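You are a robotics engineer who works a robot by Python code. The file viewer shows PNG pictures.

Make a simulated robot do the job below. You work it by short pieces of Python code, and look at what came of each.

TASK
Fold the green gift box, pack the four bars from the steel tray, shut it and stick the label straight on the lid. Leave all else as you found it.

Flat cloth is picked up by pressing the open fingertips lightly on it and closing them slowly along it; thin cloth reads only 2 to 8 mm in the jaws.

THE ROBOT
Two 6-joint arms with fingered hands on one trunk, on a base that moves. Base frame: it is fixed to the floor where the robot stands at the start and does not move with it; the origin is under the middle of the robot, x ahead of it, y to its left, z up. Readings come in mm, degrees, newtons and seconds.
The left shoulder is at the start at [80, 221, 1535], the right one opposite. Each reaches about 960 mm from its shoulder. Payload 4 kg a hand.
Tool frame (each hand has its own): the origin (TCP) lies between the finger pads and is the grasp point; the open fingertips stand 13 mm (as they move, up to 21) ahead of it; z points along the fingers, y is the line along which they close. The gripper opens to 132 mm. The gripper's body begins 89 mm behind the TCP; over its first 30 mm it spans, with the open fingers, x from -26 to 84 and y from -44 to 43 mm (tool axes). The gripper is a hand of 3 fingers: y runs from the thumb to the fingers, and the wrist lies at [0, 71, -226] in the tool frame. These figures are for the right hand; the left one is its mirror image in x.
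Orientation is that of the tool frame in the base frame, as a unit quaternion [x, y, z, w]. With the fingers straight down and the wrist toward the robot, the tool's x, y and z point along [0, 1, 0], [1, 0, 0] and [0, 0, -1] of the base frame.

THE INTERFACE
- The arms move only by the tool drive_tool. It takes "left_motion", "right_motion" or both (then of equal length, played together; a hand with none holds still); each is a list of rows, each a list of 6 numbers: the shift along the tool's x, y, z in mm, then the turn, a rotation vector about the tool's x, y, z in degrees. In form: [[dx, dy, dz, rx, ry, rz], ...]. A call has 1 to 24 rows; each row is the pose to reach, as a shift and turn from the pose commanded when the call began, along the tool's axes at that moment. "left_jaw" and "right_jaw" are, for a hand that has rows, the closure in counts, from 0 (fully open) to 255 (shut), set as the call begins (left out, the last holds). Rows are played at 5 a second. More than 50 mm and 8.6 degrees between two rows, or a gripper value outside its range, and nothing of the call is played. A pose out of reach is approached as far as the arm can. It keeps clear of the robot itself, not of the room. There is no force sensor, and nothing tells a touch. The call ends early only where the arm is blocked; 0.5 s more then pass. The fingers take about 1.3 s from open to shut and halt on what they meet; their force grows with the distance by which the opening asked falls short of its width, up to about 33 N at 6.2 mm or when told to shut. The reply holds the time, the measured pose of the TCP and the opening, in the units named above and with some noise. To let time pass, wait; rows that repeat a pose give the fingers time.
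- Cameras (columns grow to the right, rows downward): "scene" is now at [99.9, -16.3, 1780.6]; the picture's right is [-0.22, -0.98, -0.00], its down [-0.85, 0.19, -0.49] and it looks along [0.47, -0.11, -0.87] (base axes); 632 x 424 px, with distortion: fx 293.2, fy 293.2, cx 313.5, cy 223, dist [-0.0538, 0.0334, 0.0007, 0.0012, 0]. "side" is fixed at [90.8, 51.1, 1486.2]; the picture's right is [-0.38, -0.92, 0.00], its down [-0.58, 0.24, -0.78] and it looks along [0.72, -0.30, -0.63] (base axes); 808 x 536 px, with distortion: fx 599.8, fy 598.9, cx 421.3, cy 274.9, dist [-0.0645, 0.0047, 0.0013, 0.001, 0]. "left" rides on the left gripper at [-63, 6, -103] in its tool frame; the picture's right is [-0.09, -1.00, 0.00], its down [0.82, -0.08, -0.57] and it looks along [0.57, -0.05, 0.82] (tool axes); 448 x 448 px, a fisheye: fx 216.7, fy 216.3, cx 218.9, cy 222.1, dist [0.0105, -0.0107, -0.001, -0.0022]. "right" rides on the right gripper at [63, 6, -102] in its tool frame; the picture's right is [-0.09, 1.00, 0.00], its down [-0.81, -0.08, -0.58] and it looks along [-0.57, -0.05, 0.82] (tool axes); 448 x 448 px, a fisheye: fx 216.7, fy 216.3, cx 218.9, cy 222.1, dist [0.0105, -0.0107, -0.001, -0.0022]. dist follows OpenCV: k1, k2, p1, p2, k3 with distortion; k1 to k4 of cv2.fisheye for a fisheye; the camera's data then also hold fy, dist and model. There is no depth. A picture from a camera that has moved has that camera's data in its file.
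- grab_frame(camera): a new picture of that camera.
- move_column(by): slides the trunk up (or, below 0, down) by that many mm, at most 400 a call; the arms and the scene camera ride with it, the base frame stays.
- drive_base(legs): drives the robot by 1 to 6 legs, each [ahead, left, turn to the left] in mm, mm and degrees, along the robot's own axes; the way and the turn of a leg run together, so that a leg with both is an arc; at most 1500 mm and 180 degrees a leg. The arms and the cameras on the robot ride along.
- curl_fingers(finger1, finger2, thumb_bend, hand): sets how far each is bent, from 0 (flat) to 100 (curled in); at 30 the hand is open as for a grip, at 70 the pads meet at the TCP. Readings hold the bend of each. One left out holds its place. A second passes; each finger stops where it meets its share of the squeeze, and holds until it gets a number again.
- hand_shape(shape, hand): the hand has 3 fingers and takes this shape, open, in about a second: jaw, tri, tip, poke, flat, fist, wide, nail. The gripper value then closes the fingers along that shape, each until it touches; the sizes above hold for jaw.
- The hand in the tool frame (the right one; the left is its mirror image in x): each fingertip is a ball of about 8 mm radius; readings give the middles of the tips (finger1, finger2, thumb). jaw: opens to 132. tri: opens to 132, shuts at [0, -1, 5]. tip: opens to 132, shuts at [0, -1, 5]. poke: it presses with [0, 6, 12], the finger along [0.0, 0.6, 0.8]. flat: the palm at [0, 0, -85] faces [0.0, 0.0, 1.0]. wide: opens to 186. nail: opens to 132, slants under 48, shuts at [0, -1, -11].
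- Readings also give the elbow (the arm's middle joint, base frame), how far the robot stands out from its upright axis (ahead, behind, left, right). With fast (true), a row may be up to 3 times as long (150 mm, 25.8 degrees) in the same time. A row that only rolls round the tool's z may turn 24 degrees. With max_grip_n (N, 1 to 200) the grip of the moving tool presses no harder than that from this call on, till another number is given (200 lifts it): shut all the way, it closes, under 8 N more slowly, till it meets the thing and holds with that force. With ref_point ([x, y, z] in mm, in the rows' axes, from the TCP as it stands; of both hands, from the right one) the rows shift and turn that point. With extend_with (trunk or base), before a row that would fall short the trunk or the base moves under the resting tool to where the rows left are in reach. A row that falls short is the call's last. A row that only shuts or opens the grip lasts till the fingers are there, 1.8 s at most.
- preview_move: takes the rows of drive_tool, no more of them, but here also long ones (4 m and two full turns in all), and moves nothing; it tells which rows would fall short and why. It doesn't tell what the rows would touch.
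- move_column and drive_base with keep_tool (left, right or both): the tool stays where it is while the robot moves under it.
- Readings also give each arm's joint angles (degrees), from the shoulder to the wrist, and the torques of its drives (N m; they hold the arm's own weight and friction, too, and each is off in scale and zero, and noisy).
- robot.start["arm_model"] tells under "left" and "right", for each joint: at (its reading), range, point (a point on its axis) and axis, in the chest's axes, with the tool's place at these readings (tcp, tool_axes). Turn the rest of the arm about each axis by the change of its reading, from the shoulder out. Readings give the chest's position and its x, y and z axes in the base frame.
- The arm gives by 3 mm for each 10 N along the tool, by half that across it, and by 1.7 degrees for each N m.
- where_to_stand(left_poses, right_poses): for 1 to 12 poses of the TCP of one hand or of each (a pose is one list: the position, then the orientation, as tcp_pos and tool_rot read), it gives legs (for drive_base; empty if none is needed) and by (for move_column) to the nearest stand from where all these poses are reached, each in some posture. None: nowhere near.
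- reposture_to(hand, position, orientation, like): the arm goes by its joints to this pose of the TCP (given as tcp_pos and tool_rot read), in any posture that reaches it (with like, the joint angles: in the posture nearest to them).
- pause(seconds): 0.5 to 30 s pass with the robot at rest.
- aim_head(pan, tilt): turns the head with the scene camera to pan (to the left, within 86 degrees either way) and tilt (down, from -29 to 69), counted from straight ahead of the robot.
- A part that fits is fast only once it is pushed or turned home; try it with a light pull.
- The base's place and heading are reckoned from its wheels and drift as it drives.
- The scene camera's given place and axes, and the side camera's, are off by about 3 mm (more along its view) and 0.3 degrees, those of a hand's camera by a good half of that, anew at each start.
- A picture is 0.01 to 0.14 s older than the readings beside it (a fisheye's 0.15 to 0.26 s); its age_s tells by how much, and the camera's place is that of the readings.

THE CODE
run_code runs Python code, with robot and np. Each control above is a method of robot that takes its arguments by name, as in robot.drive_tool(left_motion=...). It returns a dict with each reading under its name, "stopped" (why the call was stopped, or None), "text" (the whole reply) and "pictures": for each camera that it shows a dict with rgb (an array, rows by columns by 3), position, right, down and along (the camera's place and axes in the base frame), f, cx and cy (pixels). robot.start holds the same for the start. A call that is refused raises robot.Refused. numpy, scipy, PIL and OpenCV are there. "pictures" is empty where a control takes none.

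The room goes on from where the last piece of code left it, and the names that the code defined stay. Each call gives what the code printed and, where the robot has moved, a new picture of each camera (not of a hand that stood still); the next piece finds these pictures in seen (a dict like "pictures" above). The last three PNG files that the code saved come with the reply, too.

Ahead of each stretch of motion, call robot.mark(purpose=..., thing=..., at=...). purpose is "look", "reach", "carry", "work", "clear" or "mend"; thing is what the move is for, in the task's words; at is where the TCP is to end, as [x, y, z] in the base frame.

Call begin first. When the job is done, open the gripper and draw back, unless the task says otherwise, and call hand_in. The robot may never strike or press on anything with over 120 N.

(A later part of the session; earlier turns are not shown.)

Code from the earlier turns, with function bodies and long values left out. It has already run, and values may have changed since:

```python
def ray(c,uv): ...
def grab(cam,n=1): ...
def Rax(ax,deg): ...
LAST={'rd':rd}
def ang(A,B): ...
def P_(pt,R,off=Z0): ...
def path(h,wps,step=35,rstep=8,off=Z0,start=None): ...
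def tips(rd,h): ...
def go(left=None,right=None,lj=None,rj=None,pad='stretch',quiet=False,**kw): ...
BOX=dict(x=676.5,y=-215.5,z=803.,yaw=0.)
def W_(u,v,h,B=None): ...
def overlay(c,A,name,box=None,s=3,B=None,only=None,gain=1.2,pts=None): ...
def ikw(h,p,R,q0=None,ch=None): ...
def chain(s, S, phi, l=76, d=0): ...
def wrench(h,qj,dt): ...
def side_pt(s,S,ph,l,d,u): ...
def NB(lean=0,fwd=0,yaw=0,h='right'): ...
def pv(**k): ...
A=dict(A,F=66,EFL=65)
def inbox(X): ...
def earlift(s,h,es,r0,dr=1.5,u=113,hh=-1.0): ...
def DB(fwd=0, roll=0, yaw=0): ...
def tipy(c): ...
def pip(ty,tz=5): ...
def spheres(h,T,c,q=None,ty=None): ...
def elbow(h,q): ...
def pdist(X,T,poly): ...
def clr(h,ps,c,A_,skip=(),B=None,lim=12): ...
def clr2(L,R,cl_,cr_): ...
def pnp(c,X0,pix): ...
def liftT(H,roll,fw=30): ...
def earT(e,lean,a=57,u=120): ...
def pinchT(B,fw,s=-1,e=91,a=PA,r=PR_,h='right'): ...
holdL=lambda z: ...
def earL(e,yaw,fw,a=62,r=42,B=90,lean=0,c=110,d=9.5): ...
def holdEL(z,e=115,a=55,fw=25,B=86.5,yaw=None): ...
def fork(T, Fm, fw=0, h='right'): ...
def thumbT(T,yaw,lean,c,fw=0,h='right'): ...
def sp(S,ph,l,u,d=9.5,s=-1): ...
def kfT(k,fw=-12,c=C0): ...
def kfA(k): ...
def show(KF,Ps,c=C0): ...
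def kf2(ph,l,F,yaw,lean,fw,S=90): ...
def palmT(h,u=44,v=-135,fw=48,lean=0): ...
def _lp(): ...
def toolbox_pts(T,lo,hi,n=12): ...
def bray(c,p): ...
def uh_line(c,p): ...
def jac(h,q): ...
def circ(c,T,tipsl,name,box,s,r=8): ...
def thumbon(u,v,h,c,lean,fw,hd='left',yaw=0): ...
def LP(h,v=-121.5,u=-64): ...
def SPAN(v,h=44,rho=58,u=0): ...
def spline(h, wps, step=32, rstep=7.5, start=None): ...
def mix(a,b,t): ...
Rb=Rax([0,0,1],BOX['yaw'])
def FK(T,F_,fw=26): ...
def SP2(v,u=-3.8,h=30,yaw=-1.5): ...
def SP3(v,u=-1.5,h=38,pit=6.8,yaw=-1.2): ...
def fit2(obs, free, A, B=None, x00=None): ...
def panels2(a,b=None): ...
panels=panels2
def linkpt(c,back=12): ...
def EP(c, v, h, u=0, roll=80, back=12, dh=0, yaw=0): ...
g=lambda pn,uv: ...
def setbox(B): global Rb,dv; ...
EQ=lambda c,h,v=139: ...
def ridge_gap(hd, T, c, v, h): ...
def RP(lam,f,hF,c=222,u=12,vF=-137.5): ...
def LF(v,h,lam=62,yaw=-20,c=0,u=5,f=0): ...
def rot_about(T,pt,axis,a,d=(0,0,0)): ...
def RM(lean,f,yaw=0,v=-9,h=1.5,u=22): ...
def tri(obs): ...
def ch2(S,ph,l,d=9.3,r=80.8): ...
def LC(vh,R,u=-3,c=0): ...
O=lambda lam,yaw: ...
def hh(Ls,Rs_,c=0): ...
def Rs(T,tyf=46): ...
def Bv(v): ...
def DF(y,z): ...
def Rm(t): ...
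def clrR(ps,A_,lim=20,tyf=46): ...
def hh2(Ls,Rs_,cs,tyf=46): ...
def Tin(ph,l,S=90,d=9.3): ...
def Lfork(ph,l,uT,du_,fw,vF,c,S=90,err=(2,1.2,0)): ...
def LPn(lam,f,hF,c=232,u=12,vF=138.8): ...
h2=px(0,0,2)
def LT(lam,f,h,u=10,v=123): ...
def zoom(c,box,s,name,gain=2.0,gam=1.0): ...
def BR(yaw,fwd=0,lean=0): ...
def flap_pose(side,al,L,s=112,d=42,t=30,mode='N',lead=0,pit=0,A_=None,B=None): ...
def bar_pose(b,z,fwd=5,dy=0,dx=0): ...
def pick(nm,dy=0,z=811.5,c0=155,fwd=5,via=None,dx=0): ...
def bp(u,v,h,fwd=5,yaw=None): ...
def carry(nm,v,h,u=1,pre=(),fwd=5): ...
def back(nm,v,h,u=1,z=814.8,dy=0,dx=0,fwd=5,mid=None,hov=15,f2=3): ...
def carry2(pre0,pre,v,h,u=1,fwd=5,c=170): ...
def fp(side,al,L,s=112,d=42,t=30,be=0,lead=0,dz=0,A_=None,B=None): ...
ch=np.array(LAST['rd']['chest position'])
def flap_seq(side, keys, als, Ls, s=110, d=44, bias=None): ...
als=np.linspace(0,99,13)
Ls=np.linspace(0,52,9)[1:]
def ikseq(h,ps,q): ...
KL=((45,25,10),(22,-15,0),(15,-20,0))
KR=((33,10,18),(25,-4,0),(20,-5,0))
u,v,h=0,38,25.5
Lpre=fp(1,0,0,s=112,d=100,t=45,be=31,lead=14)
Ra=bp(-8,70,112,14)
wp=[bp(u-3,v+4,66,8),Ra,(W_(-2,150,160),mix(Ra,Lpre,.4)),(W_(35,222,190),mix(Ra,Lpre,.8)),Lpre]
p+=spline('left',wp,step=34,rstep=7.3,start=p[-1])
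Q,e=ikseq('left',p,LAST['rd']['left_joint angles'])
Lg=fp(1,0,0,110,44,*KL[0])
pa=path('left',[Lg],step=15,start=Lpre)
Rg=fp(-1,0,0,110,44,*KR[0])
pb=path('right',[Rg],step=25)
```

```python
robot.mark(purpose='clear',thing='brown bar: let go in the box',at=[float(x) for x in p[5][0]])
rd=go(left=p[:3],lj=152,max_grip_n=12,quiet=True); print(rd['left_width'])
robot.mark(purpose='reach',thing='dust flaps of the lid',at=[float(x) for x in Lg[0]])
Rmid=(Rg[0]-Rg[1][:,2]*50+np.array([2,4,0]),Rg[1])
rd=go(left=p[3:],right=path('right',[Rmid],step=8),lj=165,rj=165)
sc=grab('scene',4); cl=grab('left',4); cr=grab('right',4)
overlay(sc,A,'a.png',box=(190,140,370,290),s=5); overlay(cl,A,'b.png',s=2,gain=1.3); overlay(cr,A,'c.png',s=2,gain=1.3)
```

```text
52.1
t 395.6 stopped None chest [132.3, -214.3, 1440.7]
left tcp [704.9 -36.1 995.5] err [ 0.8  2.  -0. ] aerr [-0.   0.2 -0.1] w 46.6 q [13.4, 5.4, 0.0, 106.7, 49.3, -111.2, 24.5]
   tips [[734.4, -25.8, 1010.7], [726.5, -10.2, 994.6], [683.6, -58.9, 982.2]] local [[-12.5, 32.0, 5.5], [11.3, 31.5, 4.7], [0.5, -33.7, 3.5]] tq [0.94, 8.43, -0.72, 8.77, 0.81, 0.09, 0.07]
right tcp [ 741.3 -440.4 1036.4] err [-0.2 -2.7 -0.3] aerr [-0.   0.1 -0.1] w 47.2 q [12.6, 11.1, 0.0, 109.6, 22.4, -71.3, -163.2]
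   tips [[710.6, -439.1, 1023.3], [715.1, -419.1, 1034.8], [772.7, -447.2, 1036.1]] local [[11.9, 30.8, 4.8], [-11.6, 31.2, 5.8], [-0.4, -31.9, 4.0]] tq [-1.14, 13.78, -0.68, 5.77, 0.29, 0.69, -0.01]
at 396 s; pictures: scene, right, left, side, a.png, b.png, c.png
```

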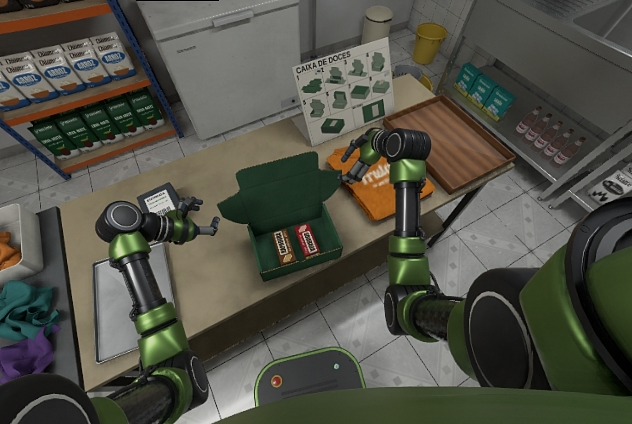

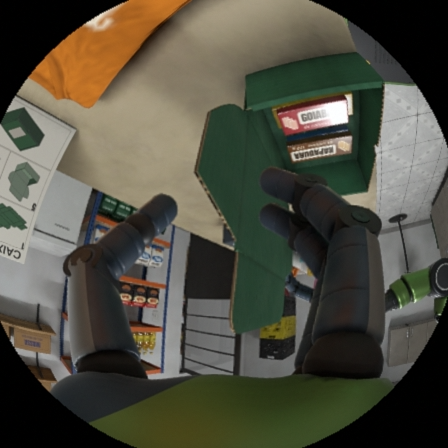

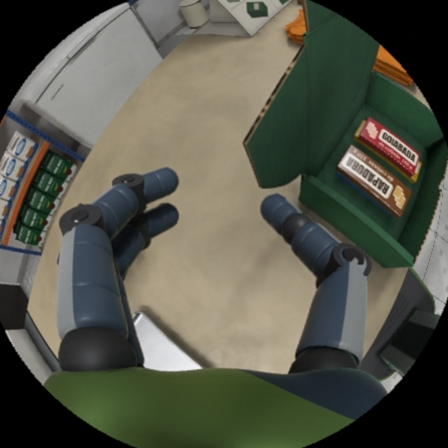

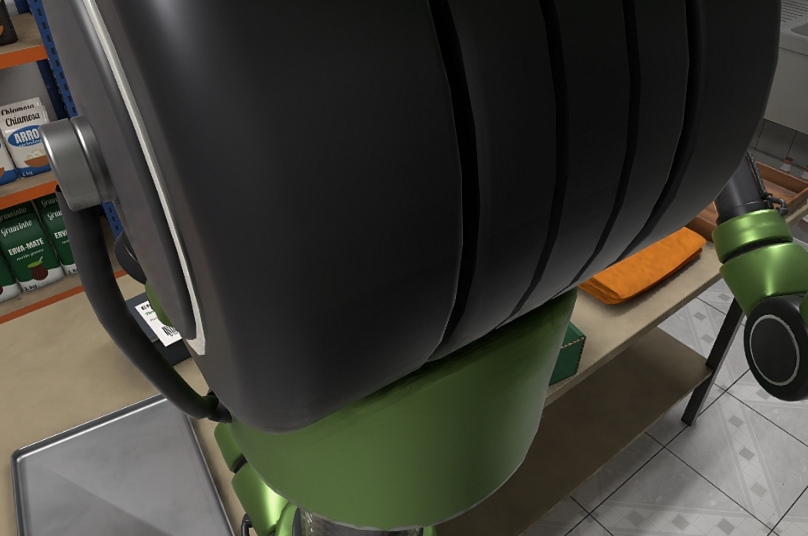

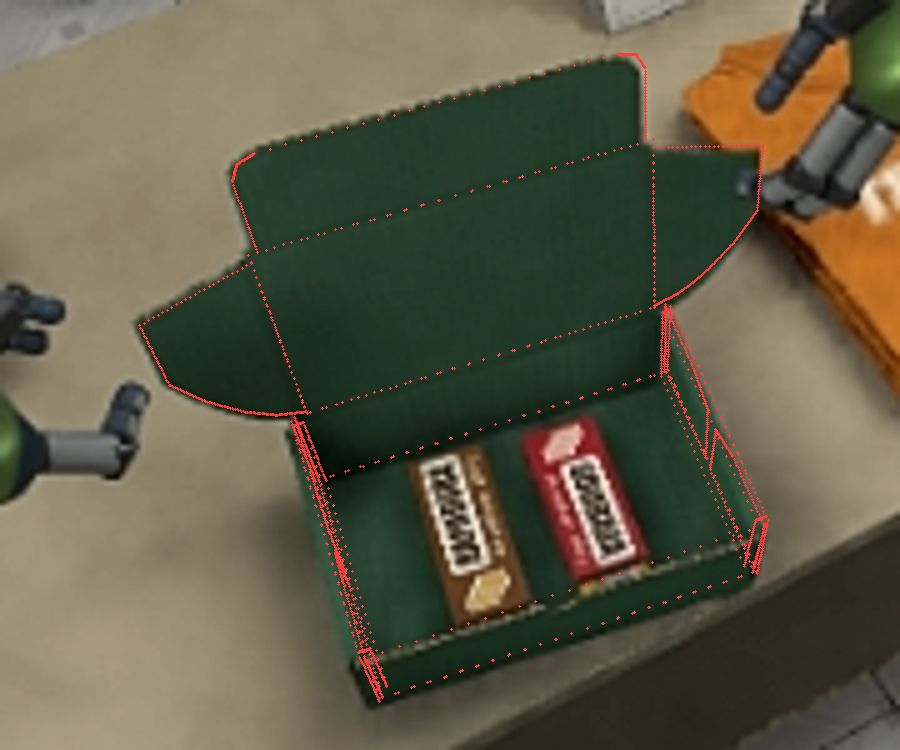

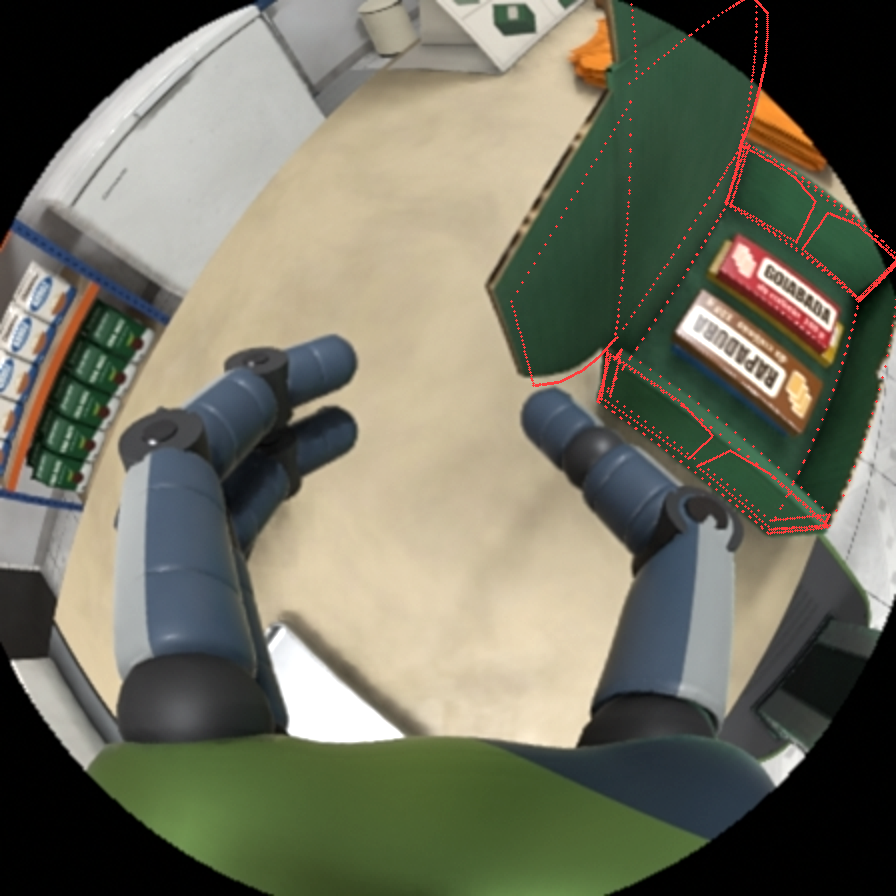

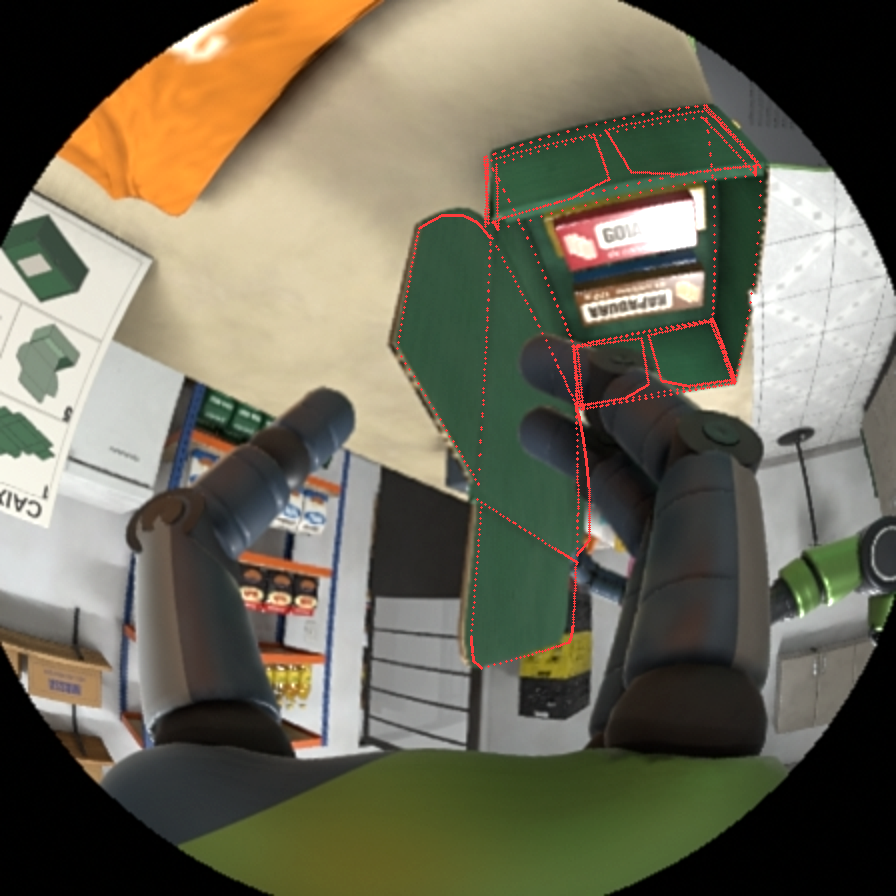

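```python
obs=[(cl,'DL',(288,186),h2(488,286)),(cl,'DL',(229,186),h2(522,373)),(cl,'DL',(312,117),h2(607,92)),
     (cr,'DR',(288,-186),h2(392,345)),(cr,'DR',(229,-186),h2(414,224)),(cr,'DR',(312,-117),h2(476,492)),
     (cl,'SL',(82.5,127.5),h2(598,401)),(cl,'SL',(-82.5,127.5),h2(768,534)),(cl,'SL',(82.5,208.3),h2(606,349)),(cl,'SL',(-82.5,208.3),h2(828,528)),
     (cr,'SR',(82.5,-127.5),h2(487,153)),(cr,'SR',(-82.5,-127.5),h2(709,103)),(cr,'SR',(82.5,-208.3),h2(490,221)),(cr,'SR',(-82.5,-208.3),h2(767,165))]
a_,b_=fit2(obs,['x','y','yaw','B'],A); a2,b2=fit2(obs,['x','y','yaw','z','B','L','DL','DR'],A)
for c_,pn,uv,q_ in obs[:6]:
    for a,b in((a_,b_),(a2,b2)):
        T=panels(a,b)[pn][0]; X=T[:3,:3]@[uv[0],uv[1],0]+T[:3,3]; d=ray(c_,q_); r=X-c_['position']; print(pn,uv,np.round(Rb.T@(d*(r@d)-r),1),end='  ')
    print()
overlay(cl,a_,'b.png',s=2,gain=1.3,B=b_); overlay(cr,a_,'c.png',s=2,gain=1.3,B=b_)
```

```text
{'x': 639.6, 'y': -266.6, 'yaw': 5.9, 'B': 85.0} rms 1.23 max 4.3
{'x': 639.6, 'y': -266.7, 'yaw': 6.0, 'z': 802.9, 'B': 84.2, 'L': 1.4, 'DL': -1.0, 'DR': 0.0} rms 1.15 max 3.5
DL (288, 186) [0.9 1.  0. ]  DL (288, 186) [ 0.3  1.2 -0.3]  
DL (229, 186) [0.9 0.1 0.2]  DL (229, 186) [-0.3  0.2 -0.2]  
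DL (312, 117) [1.3 0.4 0.4]  DL (312, 117) [ 2.   1.  -0.1]  
DR (288, -186) [-0.6  0.2 -0.2]  DR (288, -186) [-0.5 -0.3 -0.7]  
DR (229, -186) [ 0.9 -0.8 -0.1]  DR (229, -186) [ 0.4 -1.  -0.5]  
DR (312, -117) [-2.2  2.3  4.3]  DR (312, -117) [-1.7  1.8  3.5]
at 396 s; pictures: b.png, c.png
```

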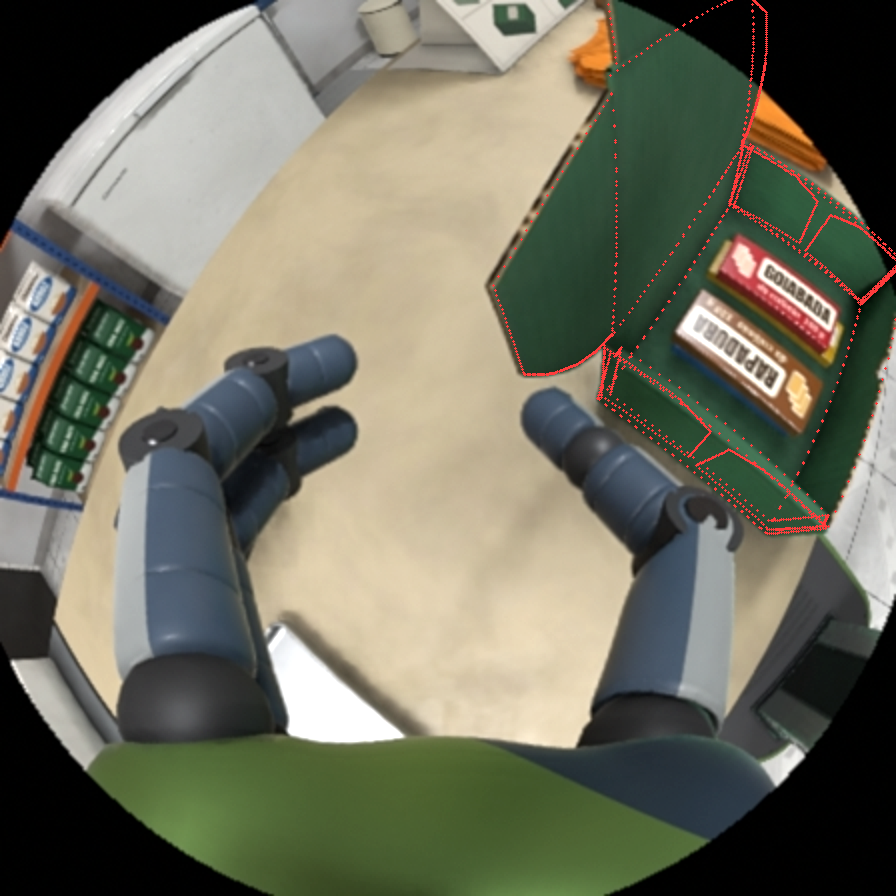

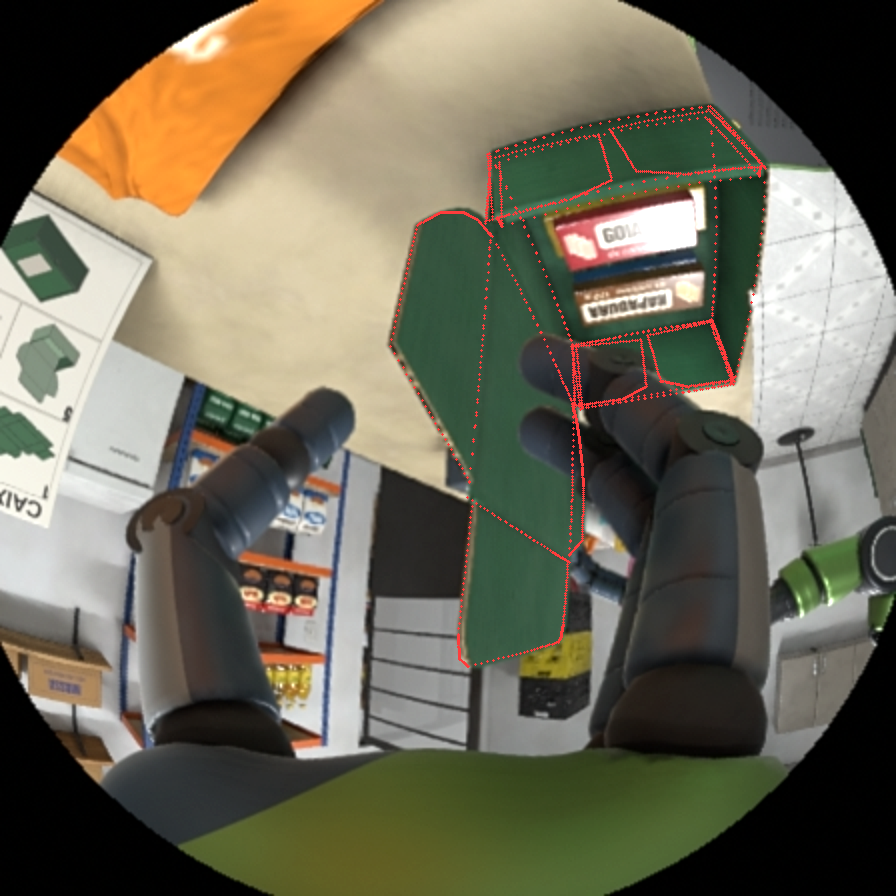

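```python
BOX.update(x=639.6,y=-266.6,yaw=5.9); setbox(BOX); du=Rb@np.array([1.,0,0]); A.update(B=85)
EL=np.array([1.2,1.8,0]); ER=np.array([-.3,-2.7,0])
def cmp_(P,E): return (P[0]-E,P[1])
Lg=cmp_(fp(1,0,0,110,44,*KL[0]),EL); Rg=cmp_(fp(-1,0,0,110,44,*KR[0]),ER)
pa=path('left',[Lg],step=15); pb=path('right',[Rg],step=14); print(ikseq('left',pa,LAST['rd']['left_joint angles']))
robot.mark(purpose='reach',thing='dust flaps of the lid',at=[float(x) for x in Lg[0]])
rd=go(left=pa,right=pb,lj=180,rj=180,max_grip_n=12,quiet=True)
rd=go(left=[Lg],right=[Rg],lj=255,rj=255,max_grip_n=12)
print(np.round(inbox(tips(rd,'left')),1),np.round(inbox(tips(rd,'right')),1))
sc=grab('scene',4); cl=grab('left',4); cr=grab('right',4)
overlay(sc,A,'a.png',box=(190,140,370,290),s=5); overlay(cl,A,'b.png',s=2,gain=1.3); overlay(cr,A,'c.png',s=2,gain=1.3)
```

```text
(array([[  11.2,    7. ,    0. ,  104.6,   49.8, -111.7,   25.4],
       [   9.7,    8.6,    0. ,  102.6,   50.5, -112.7,   25.9],
       [   8.1,   10.3,    0. ,  100.4,   51.2, -113.8,   26.3],
       [   6.6,   12. ,    0. ,   98.1,   52. , -114.7,   26.6]]), np.float64(3.819431620382632e-12))
t 400.3 stopped None chest [132.7, -214.5, 1440.7]
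left tcp [718.4 -95.7 993.9] err [2.  0.3 0.5] aerr [-0.  -0.  -0.4] w 2.3 q [6.9, 11.9, 0.0, 98.6, 52.2, -115.2, 26.4]
   tips [[728.8, -102.3, 1000.3], [725.3, -85.1, 983.9], [712.4, -101.8, 989.2]] local [[-11.5, 6.4, 4.4], [12.4, 9.0, 5.0], [0.7, -9.2, 3.2]] tq [3.52, 11.4, -0.66, 10.33, 0.75, 0.11, 0.23]
right tcp [ 752.4 -418.7  992.9] err [-0.1 -2.5 -1.2] aerr [-0.1  0.2  0.1] w 3.4 q [9.1, 10.5, 0.0, 103.5, 19.5, -65.1, -161.7]
   tips [[745.0, -425.6, 982.2], [745.3, -402.6, 994.0], [762.0, -419.5, 990.9]] local [[12.9, 5.7, 4.3], [-12.3, 11.5, 5.3], [-0.4, -9.3, 3.3]] tq [1.22, 14.91, -0.45, 7.26, -0.01, 0.99, -0.07]
[[105.6 154.3 198.3]
 [103.9 171.7 181.9]
 [ 89.3 156.5 187.2]] [[  88.5 -169.   180.2]
 [  91.1 -146.1  192. ]
 [ 106.1 -164.7  188.9]]
at 400 s; pictures: scene, right, left, side, a.png, b.png, c.png
```

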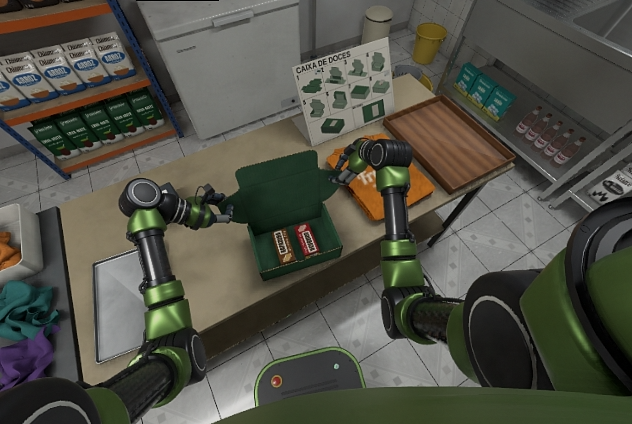

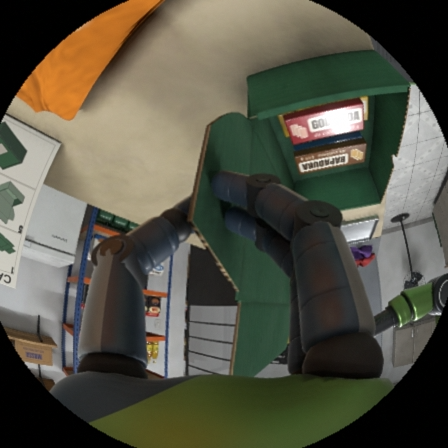

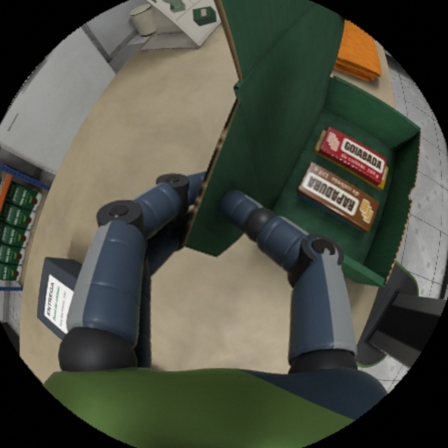

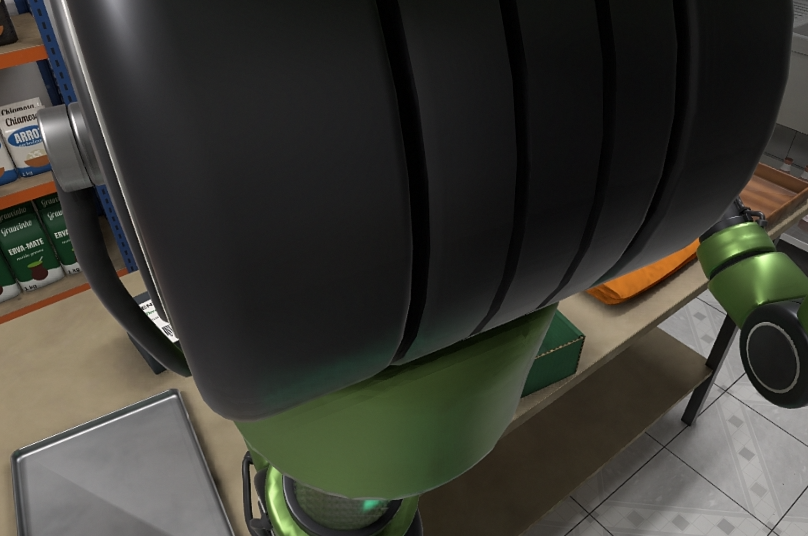

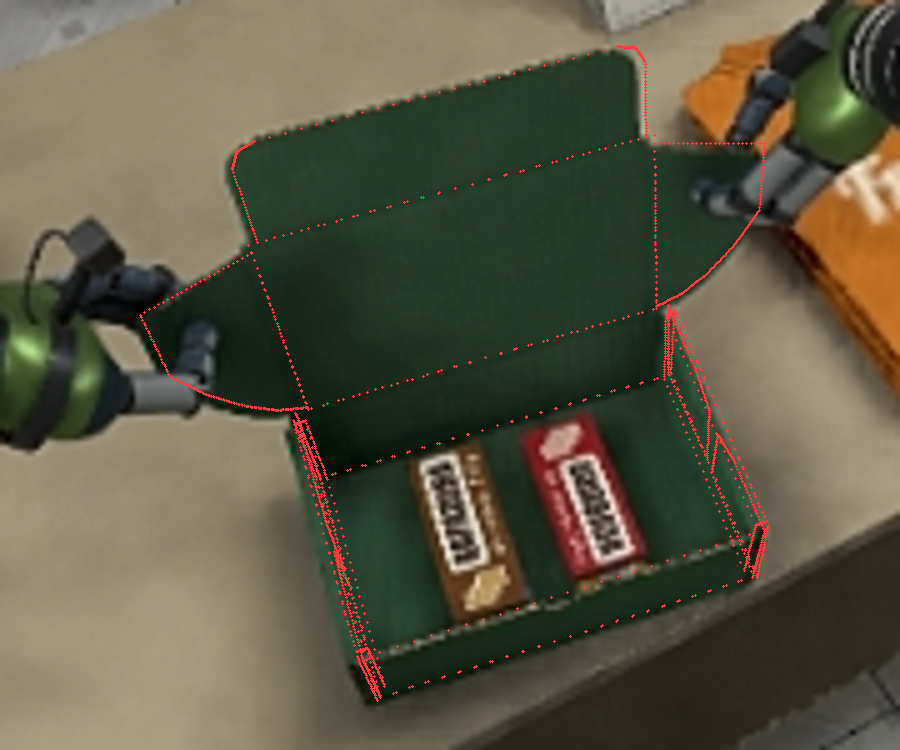

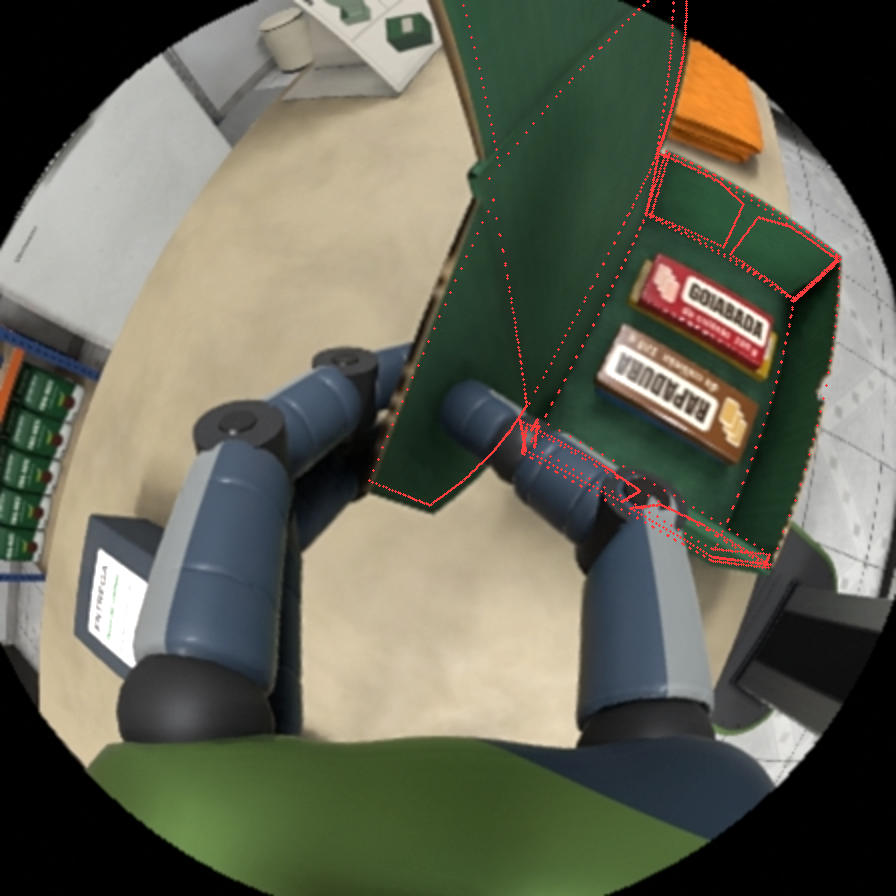

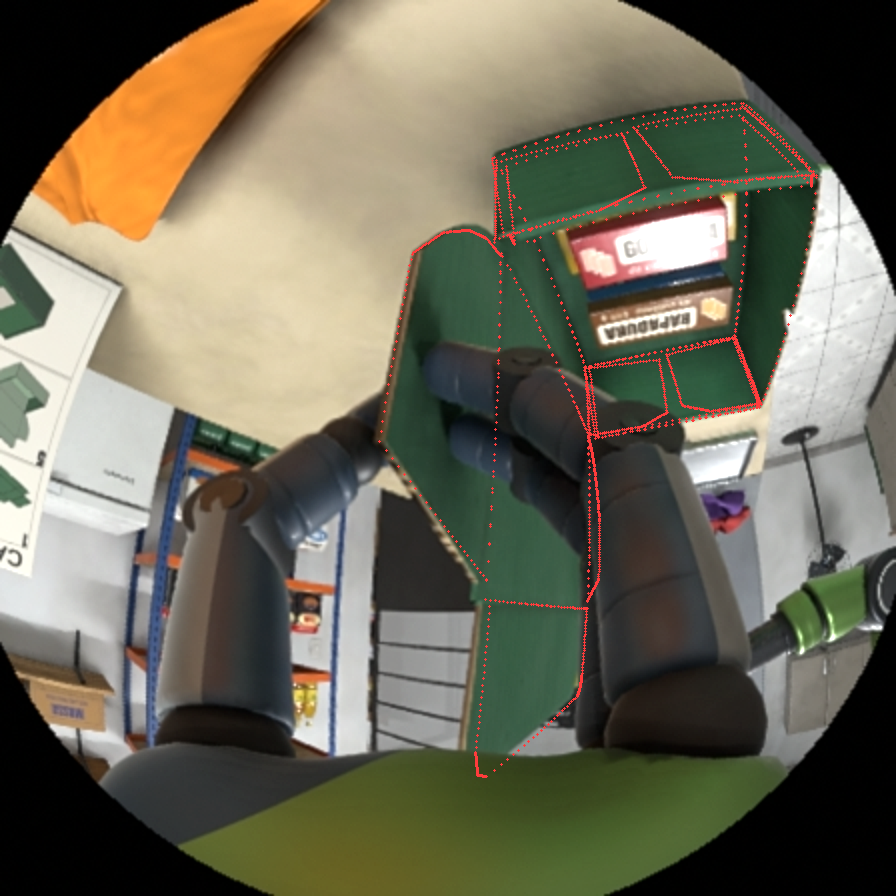

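```python
als=np.linspace(0,99,13); Ls=np.linspace(0,50,9)[1:]
pl,As=flap_seq(1,KL,als,Ls,bias=2.5); pr,_=flap_seq(-1,KR,als,Ls,bias=1.5)
pl=[cmp_(P,EL) for P in pl]; pr=[cmp_(P,ER) for P in pr]
print(ikseq('left',pl,LAST['rd']['left_joint angles'])[1],ikseq('right',pr,LAST['rd']['right_joint angles'])[1])
robot.mark(purpose='work',thing='dust flaps of the lid: fold them in',at=[float(x) for x in pl[12][0]])
rd=go(left=pl[1:13],right=pr[1:13])
print(np.round(inbox(tips(rd,'left')),1),np.round(inbox(tips(rd,'right')),1))
A.update(DL=99,DR=99)
sc=grab('scene',4); cl=grab('left',4); cr=grab('right',4)
overlay(sc,A,'a.png',box=(190,140,370,290),s=5); overlay(cl,A,'b.png',s=2,gain=1.3); overlay(cr,A,'c.png',s=2,gain=1.3)
```

```text
1.2424327767422403e-11 1.104050005005618e-11
t 403.3 stopped None chest [131.2, -213.4, 1440.5]
left tcp [ 680.5 -149.8  996.8] err [1.  2.8 1.1] aerr [ 0.3 -0.   0.1] w 2.4 q [-7.5, 3.7, 0.0, 113.5, 43.7, -80.7, 111.1]
   tips [[691.8, -139.2, 994.9], [670.4, -146.1, 986.9], [682.4, -157.8, 995.8]] local [[-12.4, 8.6, 3.9], [11.4, 7.6, 5.2], [0.5, -7.8, 2.8]] tq [-2.77, 6.54, -0.77, 7.6, 1.78, -0.09, 0.61]
right tcp [ 703.2 -370.9  998. ] err [-0.4 -2.9  1.2] aerr [-0.2 -0.1 -0.3] w 1.7 q [-17.3, 12.4, 0.0, 106.4, -44.0, -108.1, -81.6]
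   tips [[693.3, -365.2, 990.5], [715.5, -365.0, 999.0], [704.4, -380.1, 994.6]] local [[12.2, 5.0, 3.8], [-11.6, 6.4, 3.5], [-0.4, -9.3, 3.3]] tq [-2.03, 14.56, -0.47, 5.39, -0.04, 0.43, 0.07]
[[ 65.  121.4 192.9]
 [ 43.  116.7 184.9]
 [ 53.7 103.8 193.8]] [[  43.2 -103.6  188.5]
 [  65.4 -105.6  197. ]
 [  52.8 -119.6  192.6]]
at 403 s; pictures: scene, right, left, side, a.png, b.png, c.png
```

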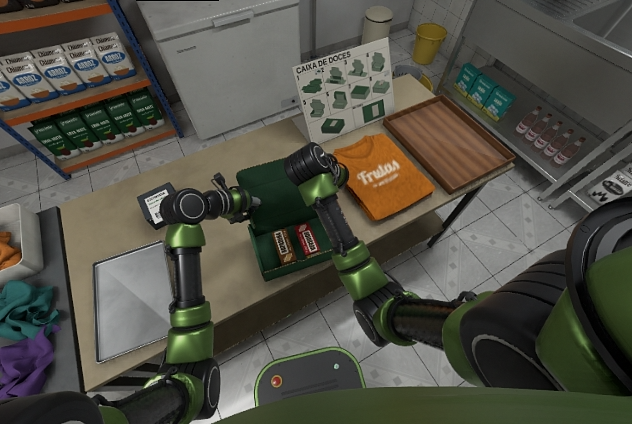

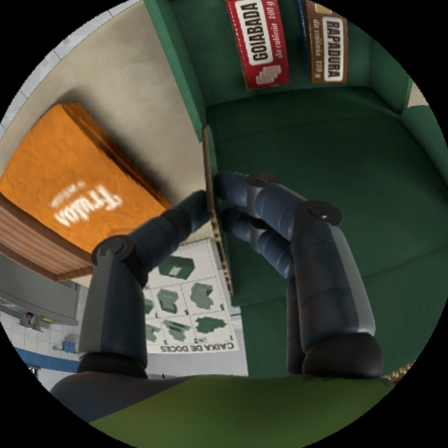

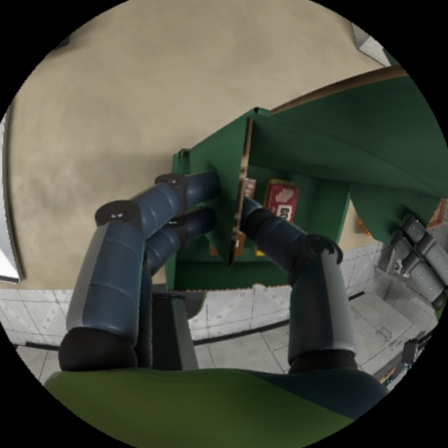

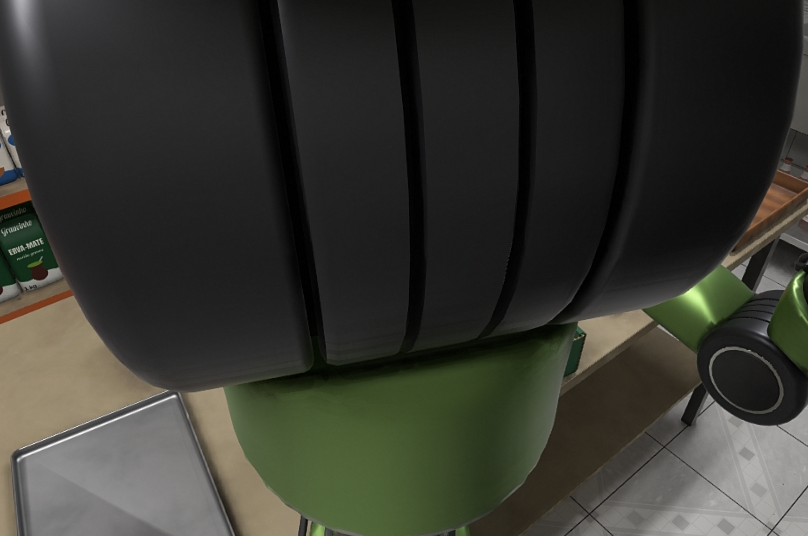

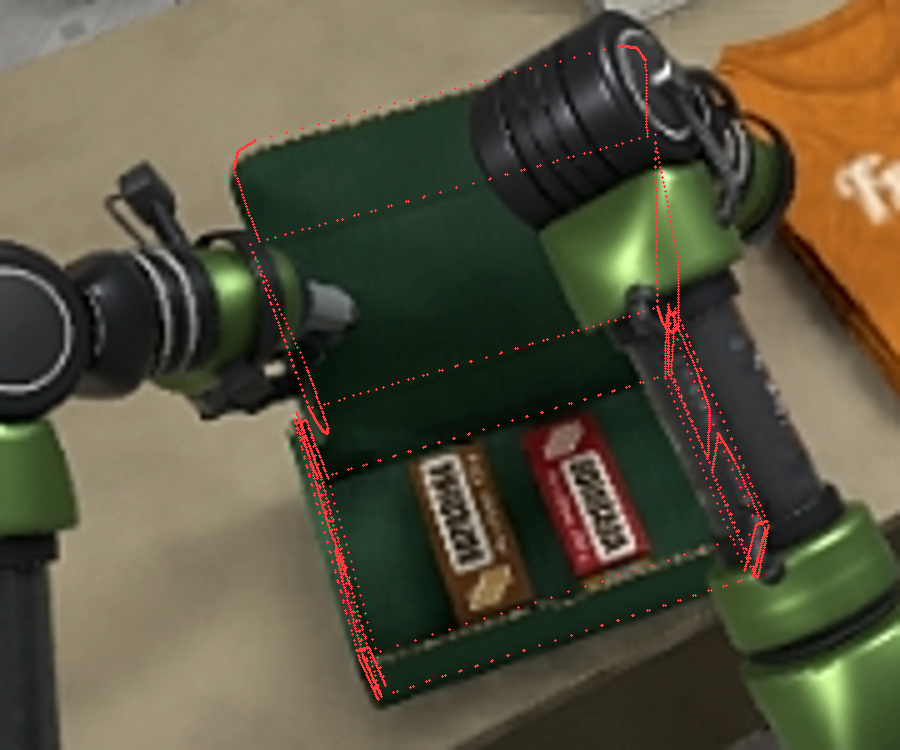

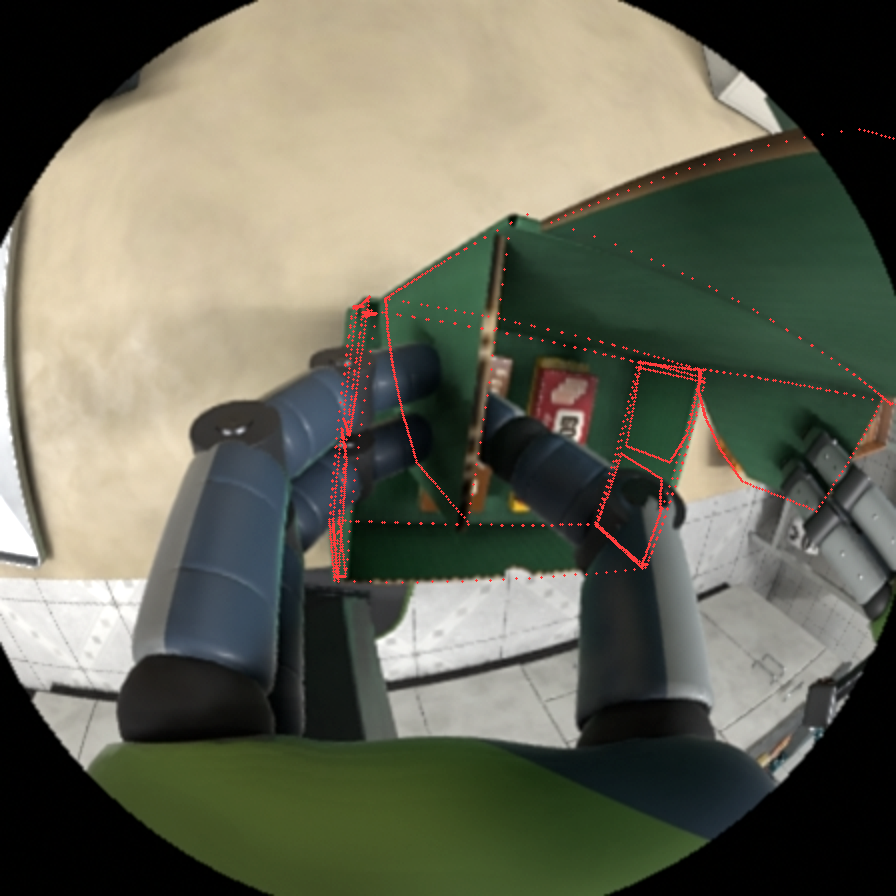

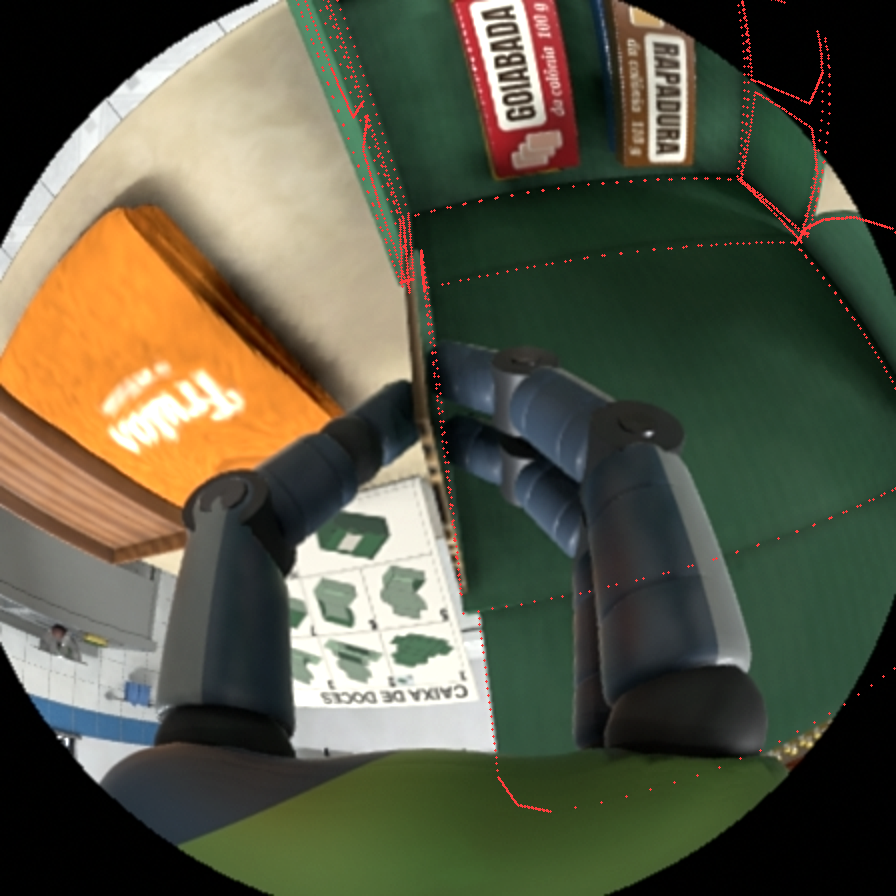

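```python
def swing(side,K,bias,E,al=99):
    k1,k2=np.array(K[1],float),np.array(K[2],float); out=[];As=[]
    for w in np.linspace(0,1,10)[1:]:
        t,be,ld=k1+(k2-k1)*w; a=dict(A,B=85+3.5*min(1,w*1.5)); L=51*w
        out.append(cmp_(fp(side,al,L,110,44,t,be,ld,dz=-bias,A_=a),E)); As.append(dict(a,L=L))
    return out,As
pl2,As=swing(1,KL,2.5,EL); pr2,_=swing(-1,KR,1.5,ER,al=101)
Ql,e1=ikseq('left',pl2,LAST['rd']['left_joint angles']); Qr,e2=ikseq('right',pr2,LAST['rd']['right_joint angles']); print(e1,e2,np.abs(np.diff(Ql,axis=0)).max(0).round(),np.round(Ql[-1]),np.round(Qr[-1]))
clr('left',pl2,248,As,skip=('DL',),lim=25); clr('right',pr2,248,As,skip=('DR',),lim=25); clr2(pl2,pr2,248,248)
robot.mark(purpose='work',thing='lid: swing it down with the dust flaps inside',at=[float(x) for x in pl2[-1][0]])
rd=go(left=pl2,right=pr2)
print(np.round(inbox(tips(rd,'left')),1),np.round(inbox(tips(rd,'right')),1))
A.update(B=88.5,L=51,DL=98,DR=97)
sc=grab('scene',4); cl=grab('left',4); cr=grab('right',4)
overlay(sc,A,'a.png',box=(190,140,370,290),s=5); overlay(cl,A,'b.png',s=2,gain=1.3); overlay(cr,A,'c.png',s=2,gain=1.3)
```

```text
9.207739659815503e-12 7.208942823416156e-12 [ 1.  5.  0.  5. 12.  7. 17.] [-16. -26.   0. 105.  95. -35.  16.] [-27. -23.   0. 107. -68. -63. -10.]
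left clear {'PL': (12.9, 8, 'f10'), 'IL': (12.9, 8, 'f10'), 'EFL': (17.6, 8, 'f11'), 'SL': (13.5, 8, 'f11')}
right clear {'L': (21.1, 0, 'f20')}
hands (112.9, 0, 'palm', 'wrist')
t 405.8 stopped None chest [128.6, -215.3, 1440.7]
left tcp [ 595.3 -158.8  922.9] err [0.9 2.1 4.4] aerr [-0.  -0.2 -0.1] w 2.4 q [-14.1, -26.6, 0.0, 105.8, 94.0, -36.8, 16.0]
   tips [[604.2, -151.6, 930.3], [594.6, -155.3, 909.0], [597.4, -167.7, 923.7]] local [[-11.6, 6.0, 3.9], [12.0, 6.9, 3.7], [0.1, -8.5, 3.5]] tq [0.8, -0.83, -0.63, 5.25, 0.52, -0.63, 0.74]
right tcp [ 617.8 -378.2  919.8] err [-0.6 -2.8  0.2] aerr [ 0.3 -0.1 -0.3] w 2.7 q [-27.7, -23.7, 0.0, 107.9, -68.2, -63.0, -9.8]
   tips [[617.3, -370.1, 908.7], [624.8, -373.2, 930.5], [621.5, -387.0, 917.4]] local [[11.7, 6.0, 4.2], [-11.6, 6.4, 3.5], [-0.4, -9.3, 3.3]] tq [-2.5, 3.75, -0.47, 7.08, -0.94, 0.63, 0.12]
[[-23.4 118.  128.3]
 [-33.3 115.4 107. ]
 [-31.8 102.7 121.7]] [[ -32.9 -100.6  106.7]
 [ -25.7 -104.6  128.5]
 [ -30.3 -117.9  115.4]]
at 406 s; pictures: scene, right, left, side, a.png, b.png, c.png
```

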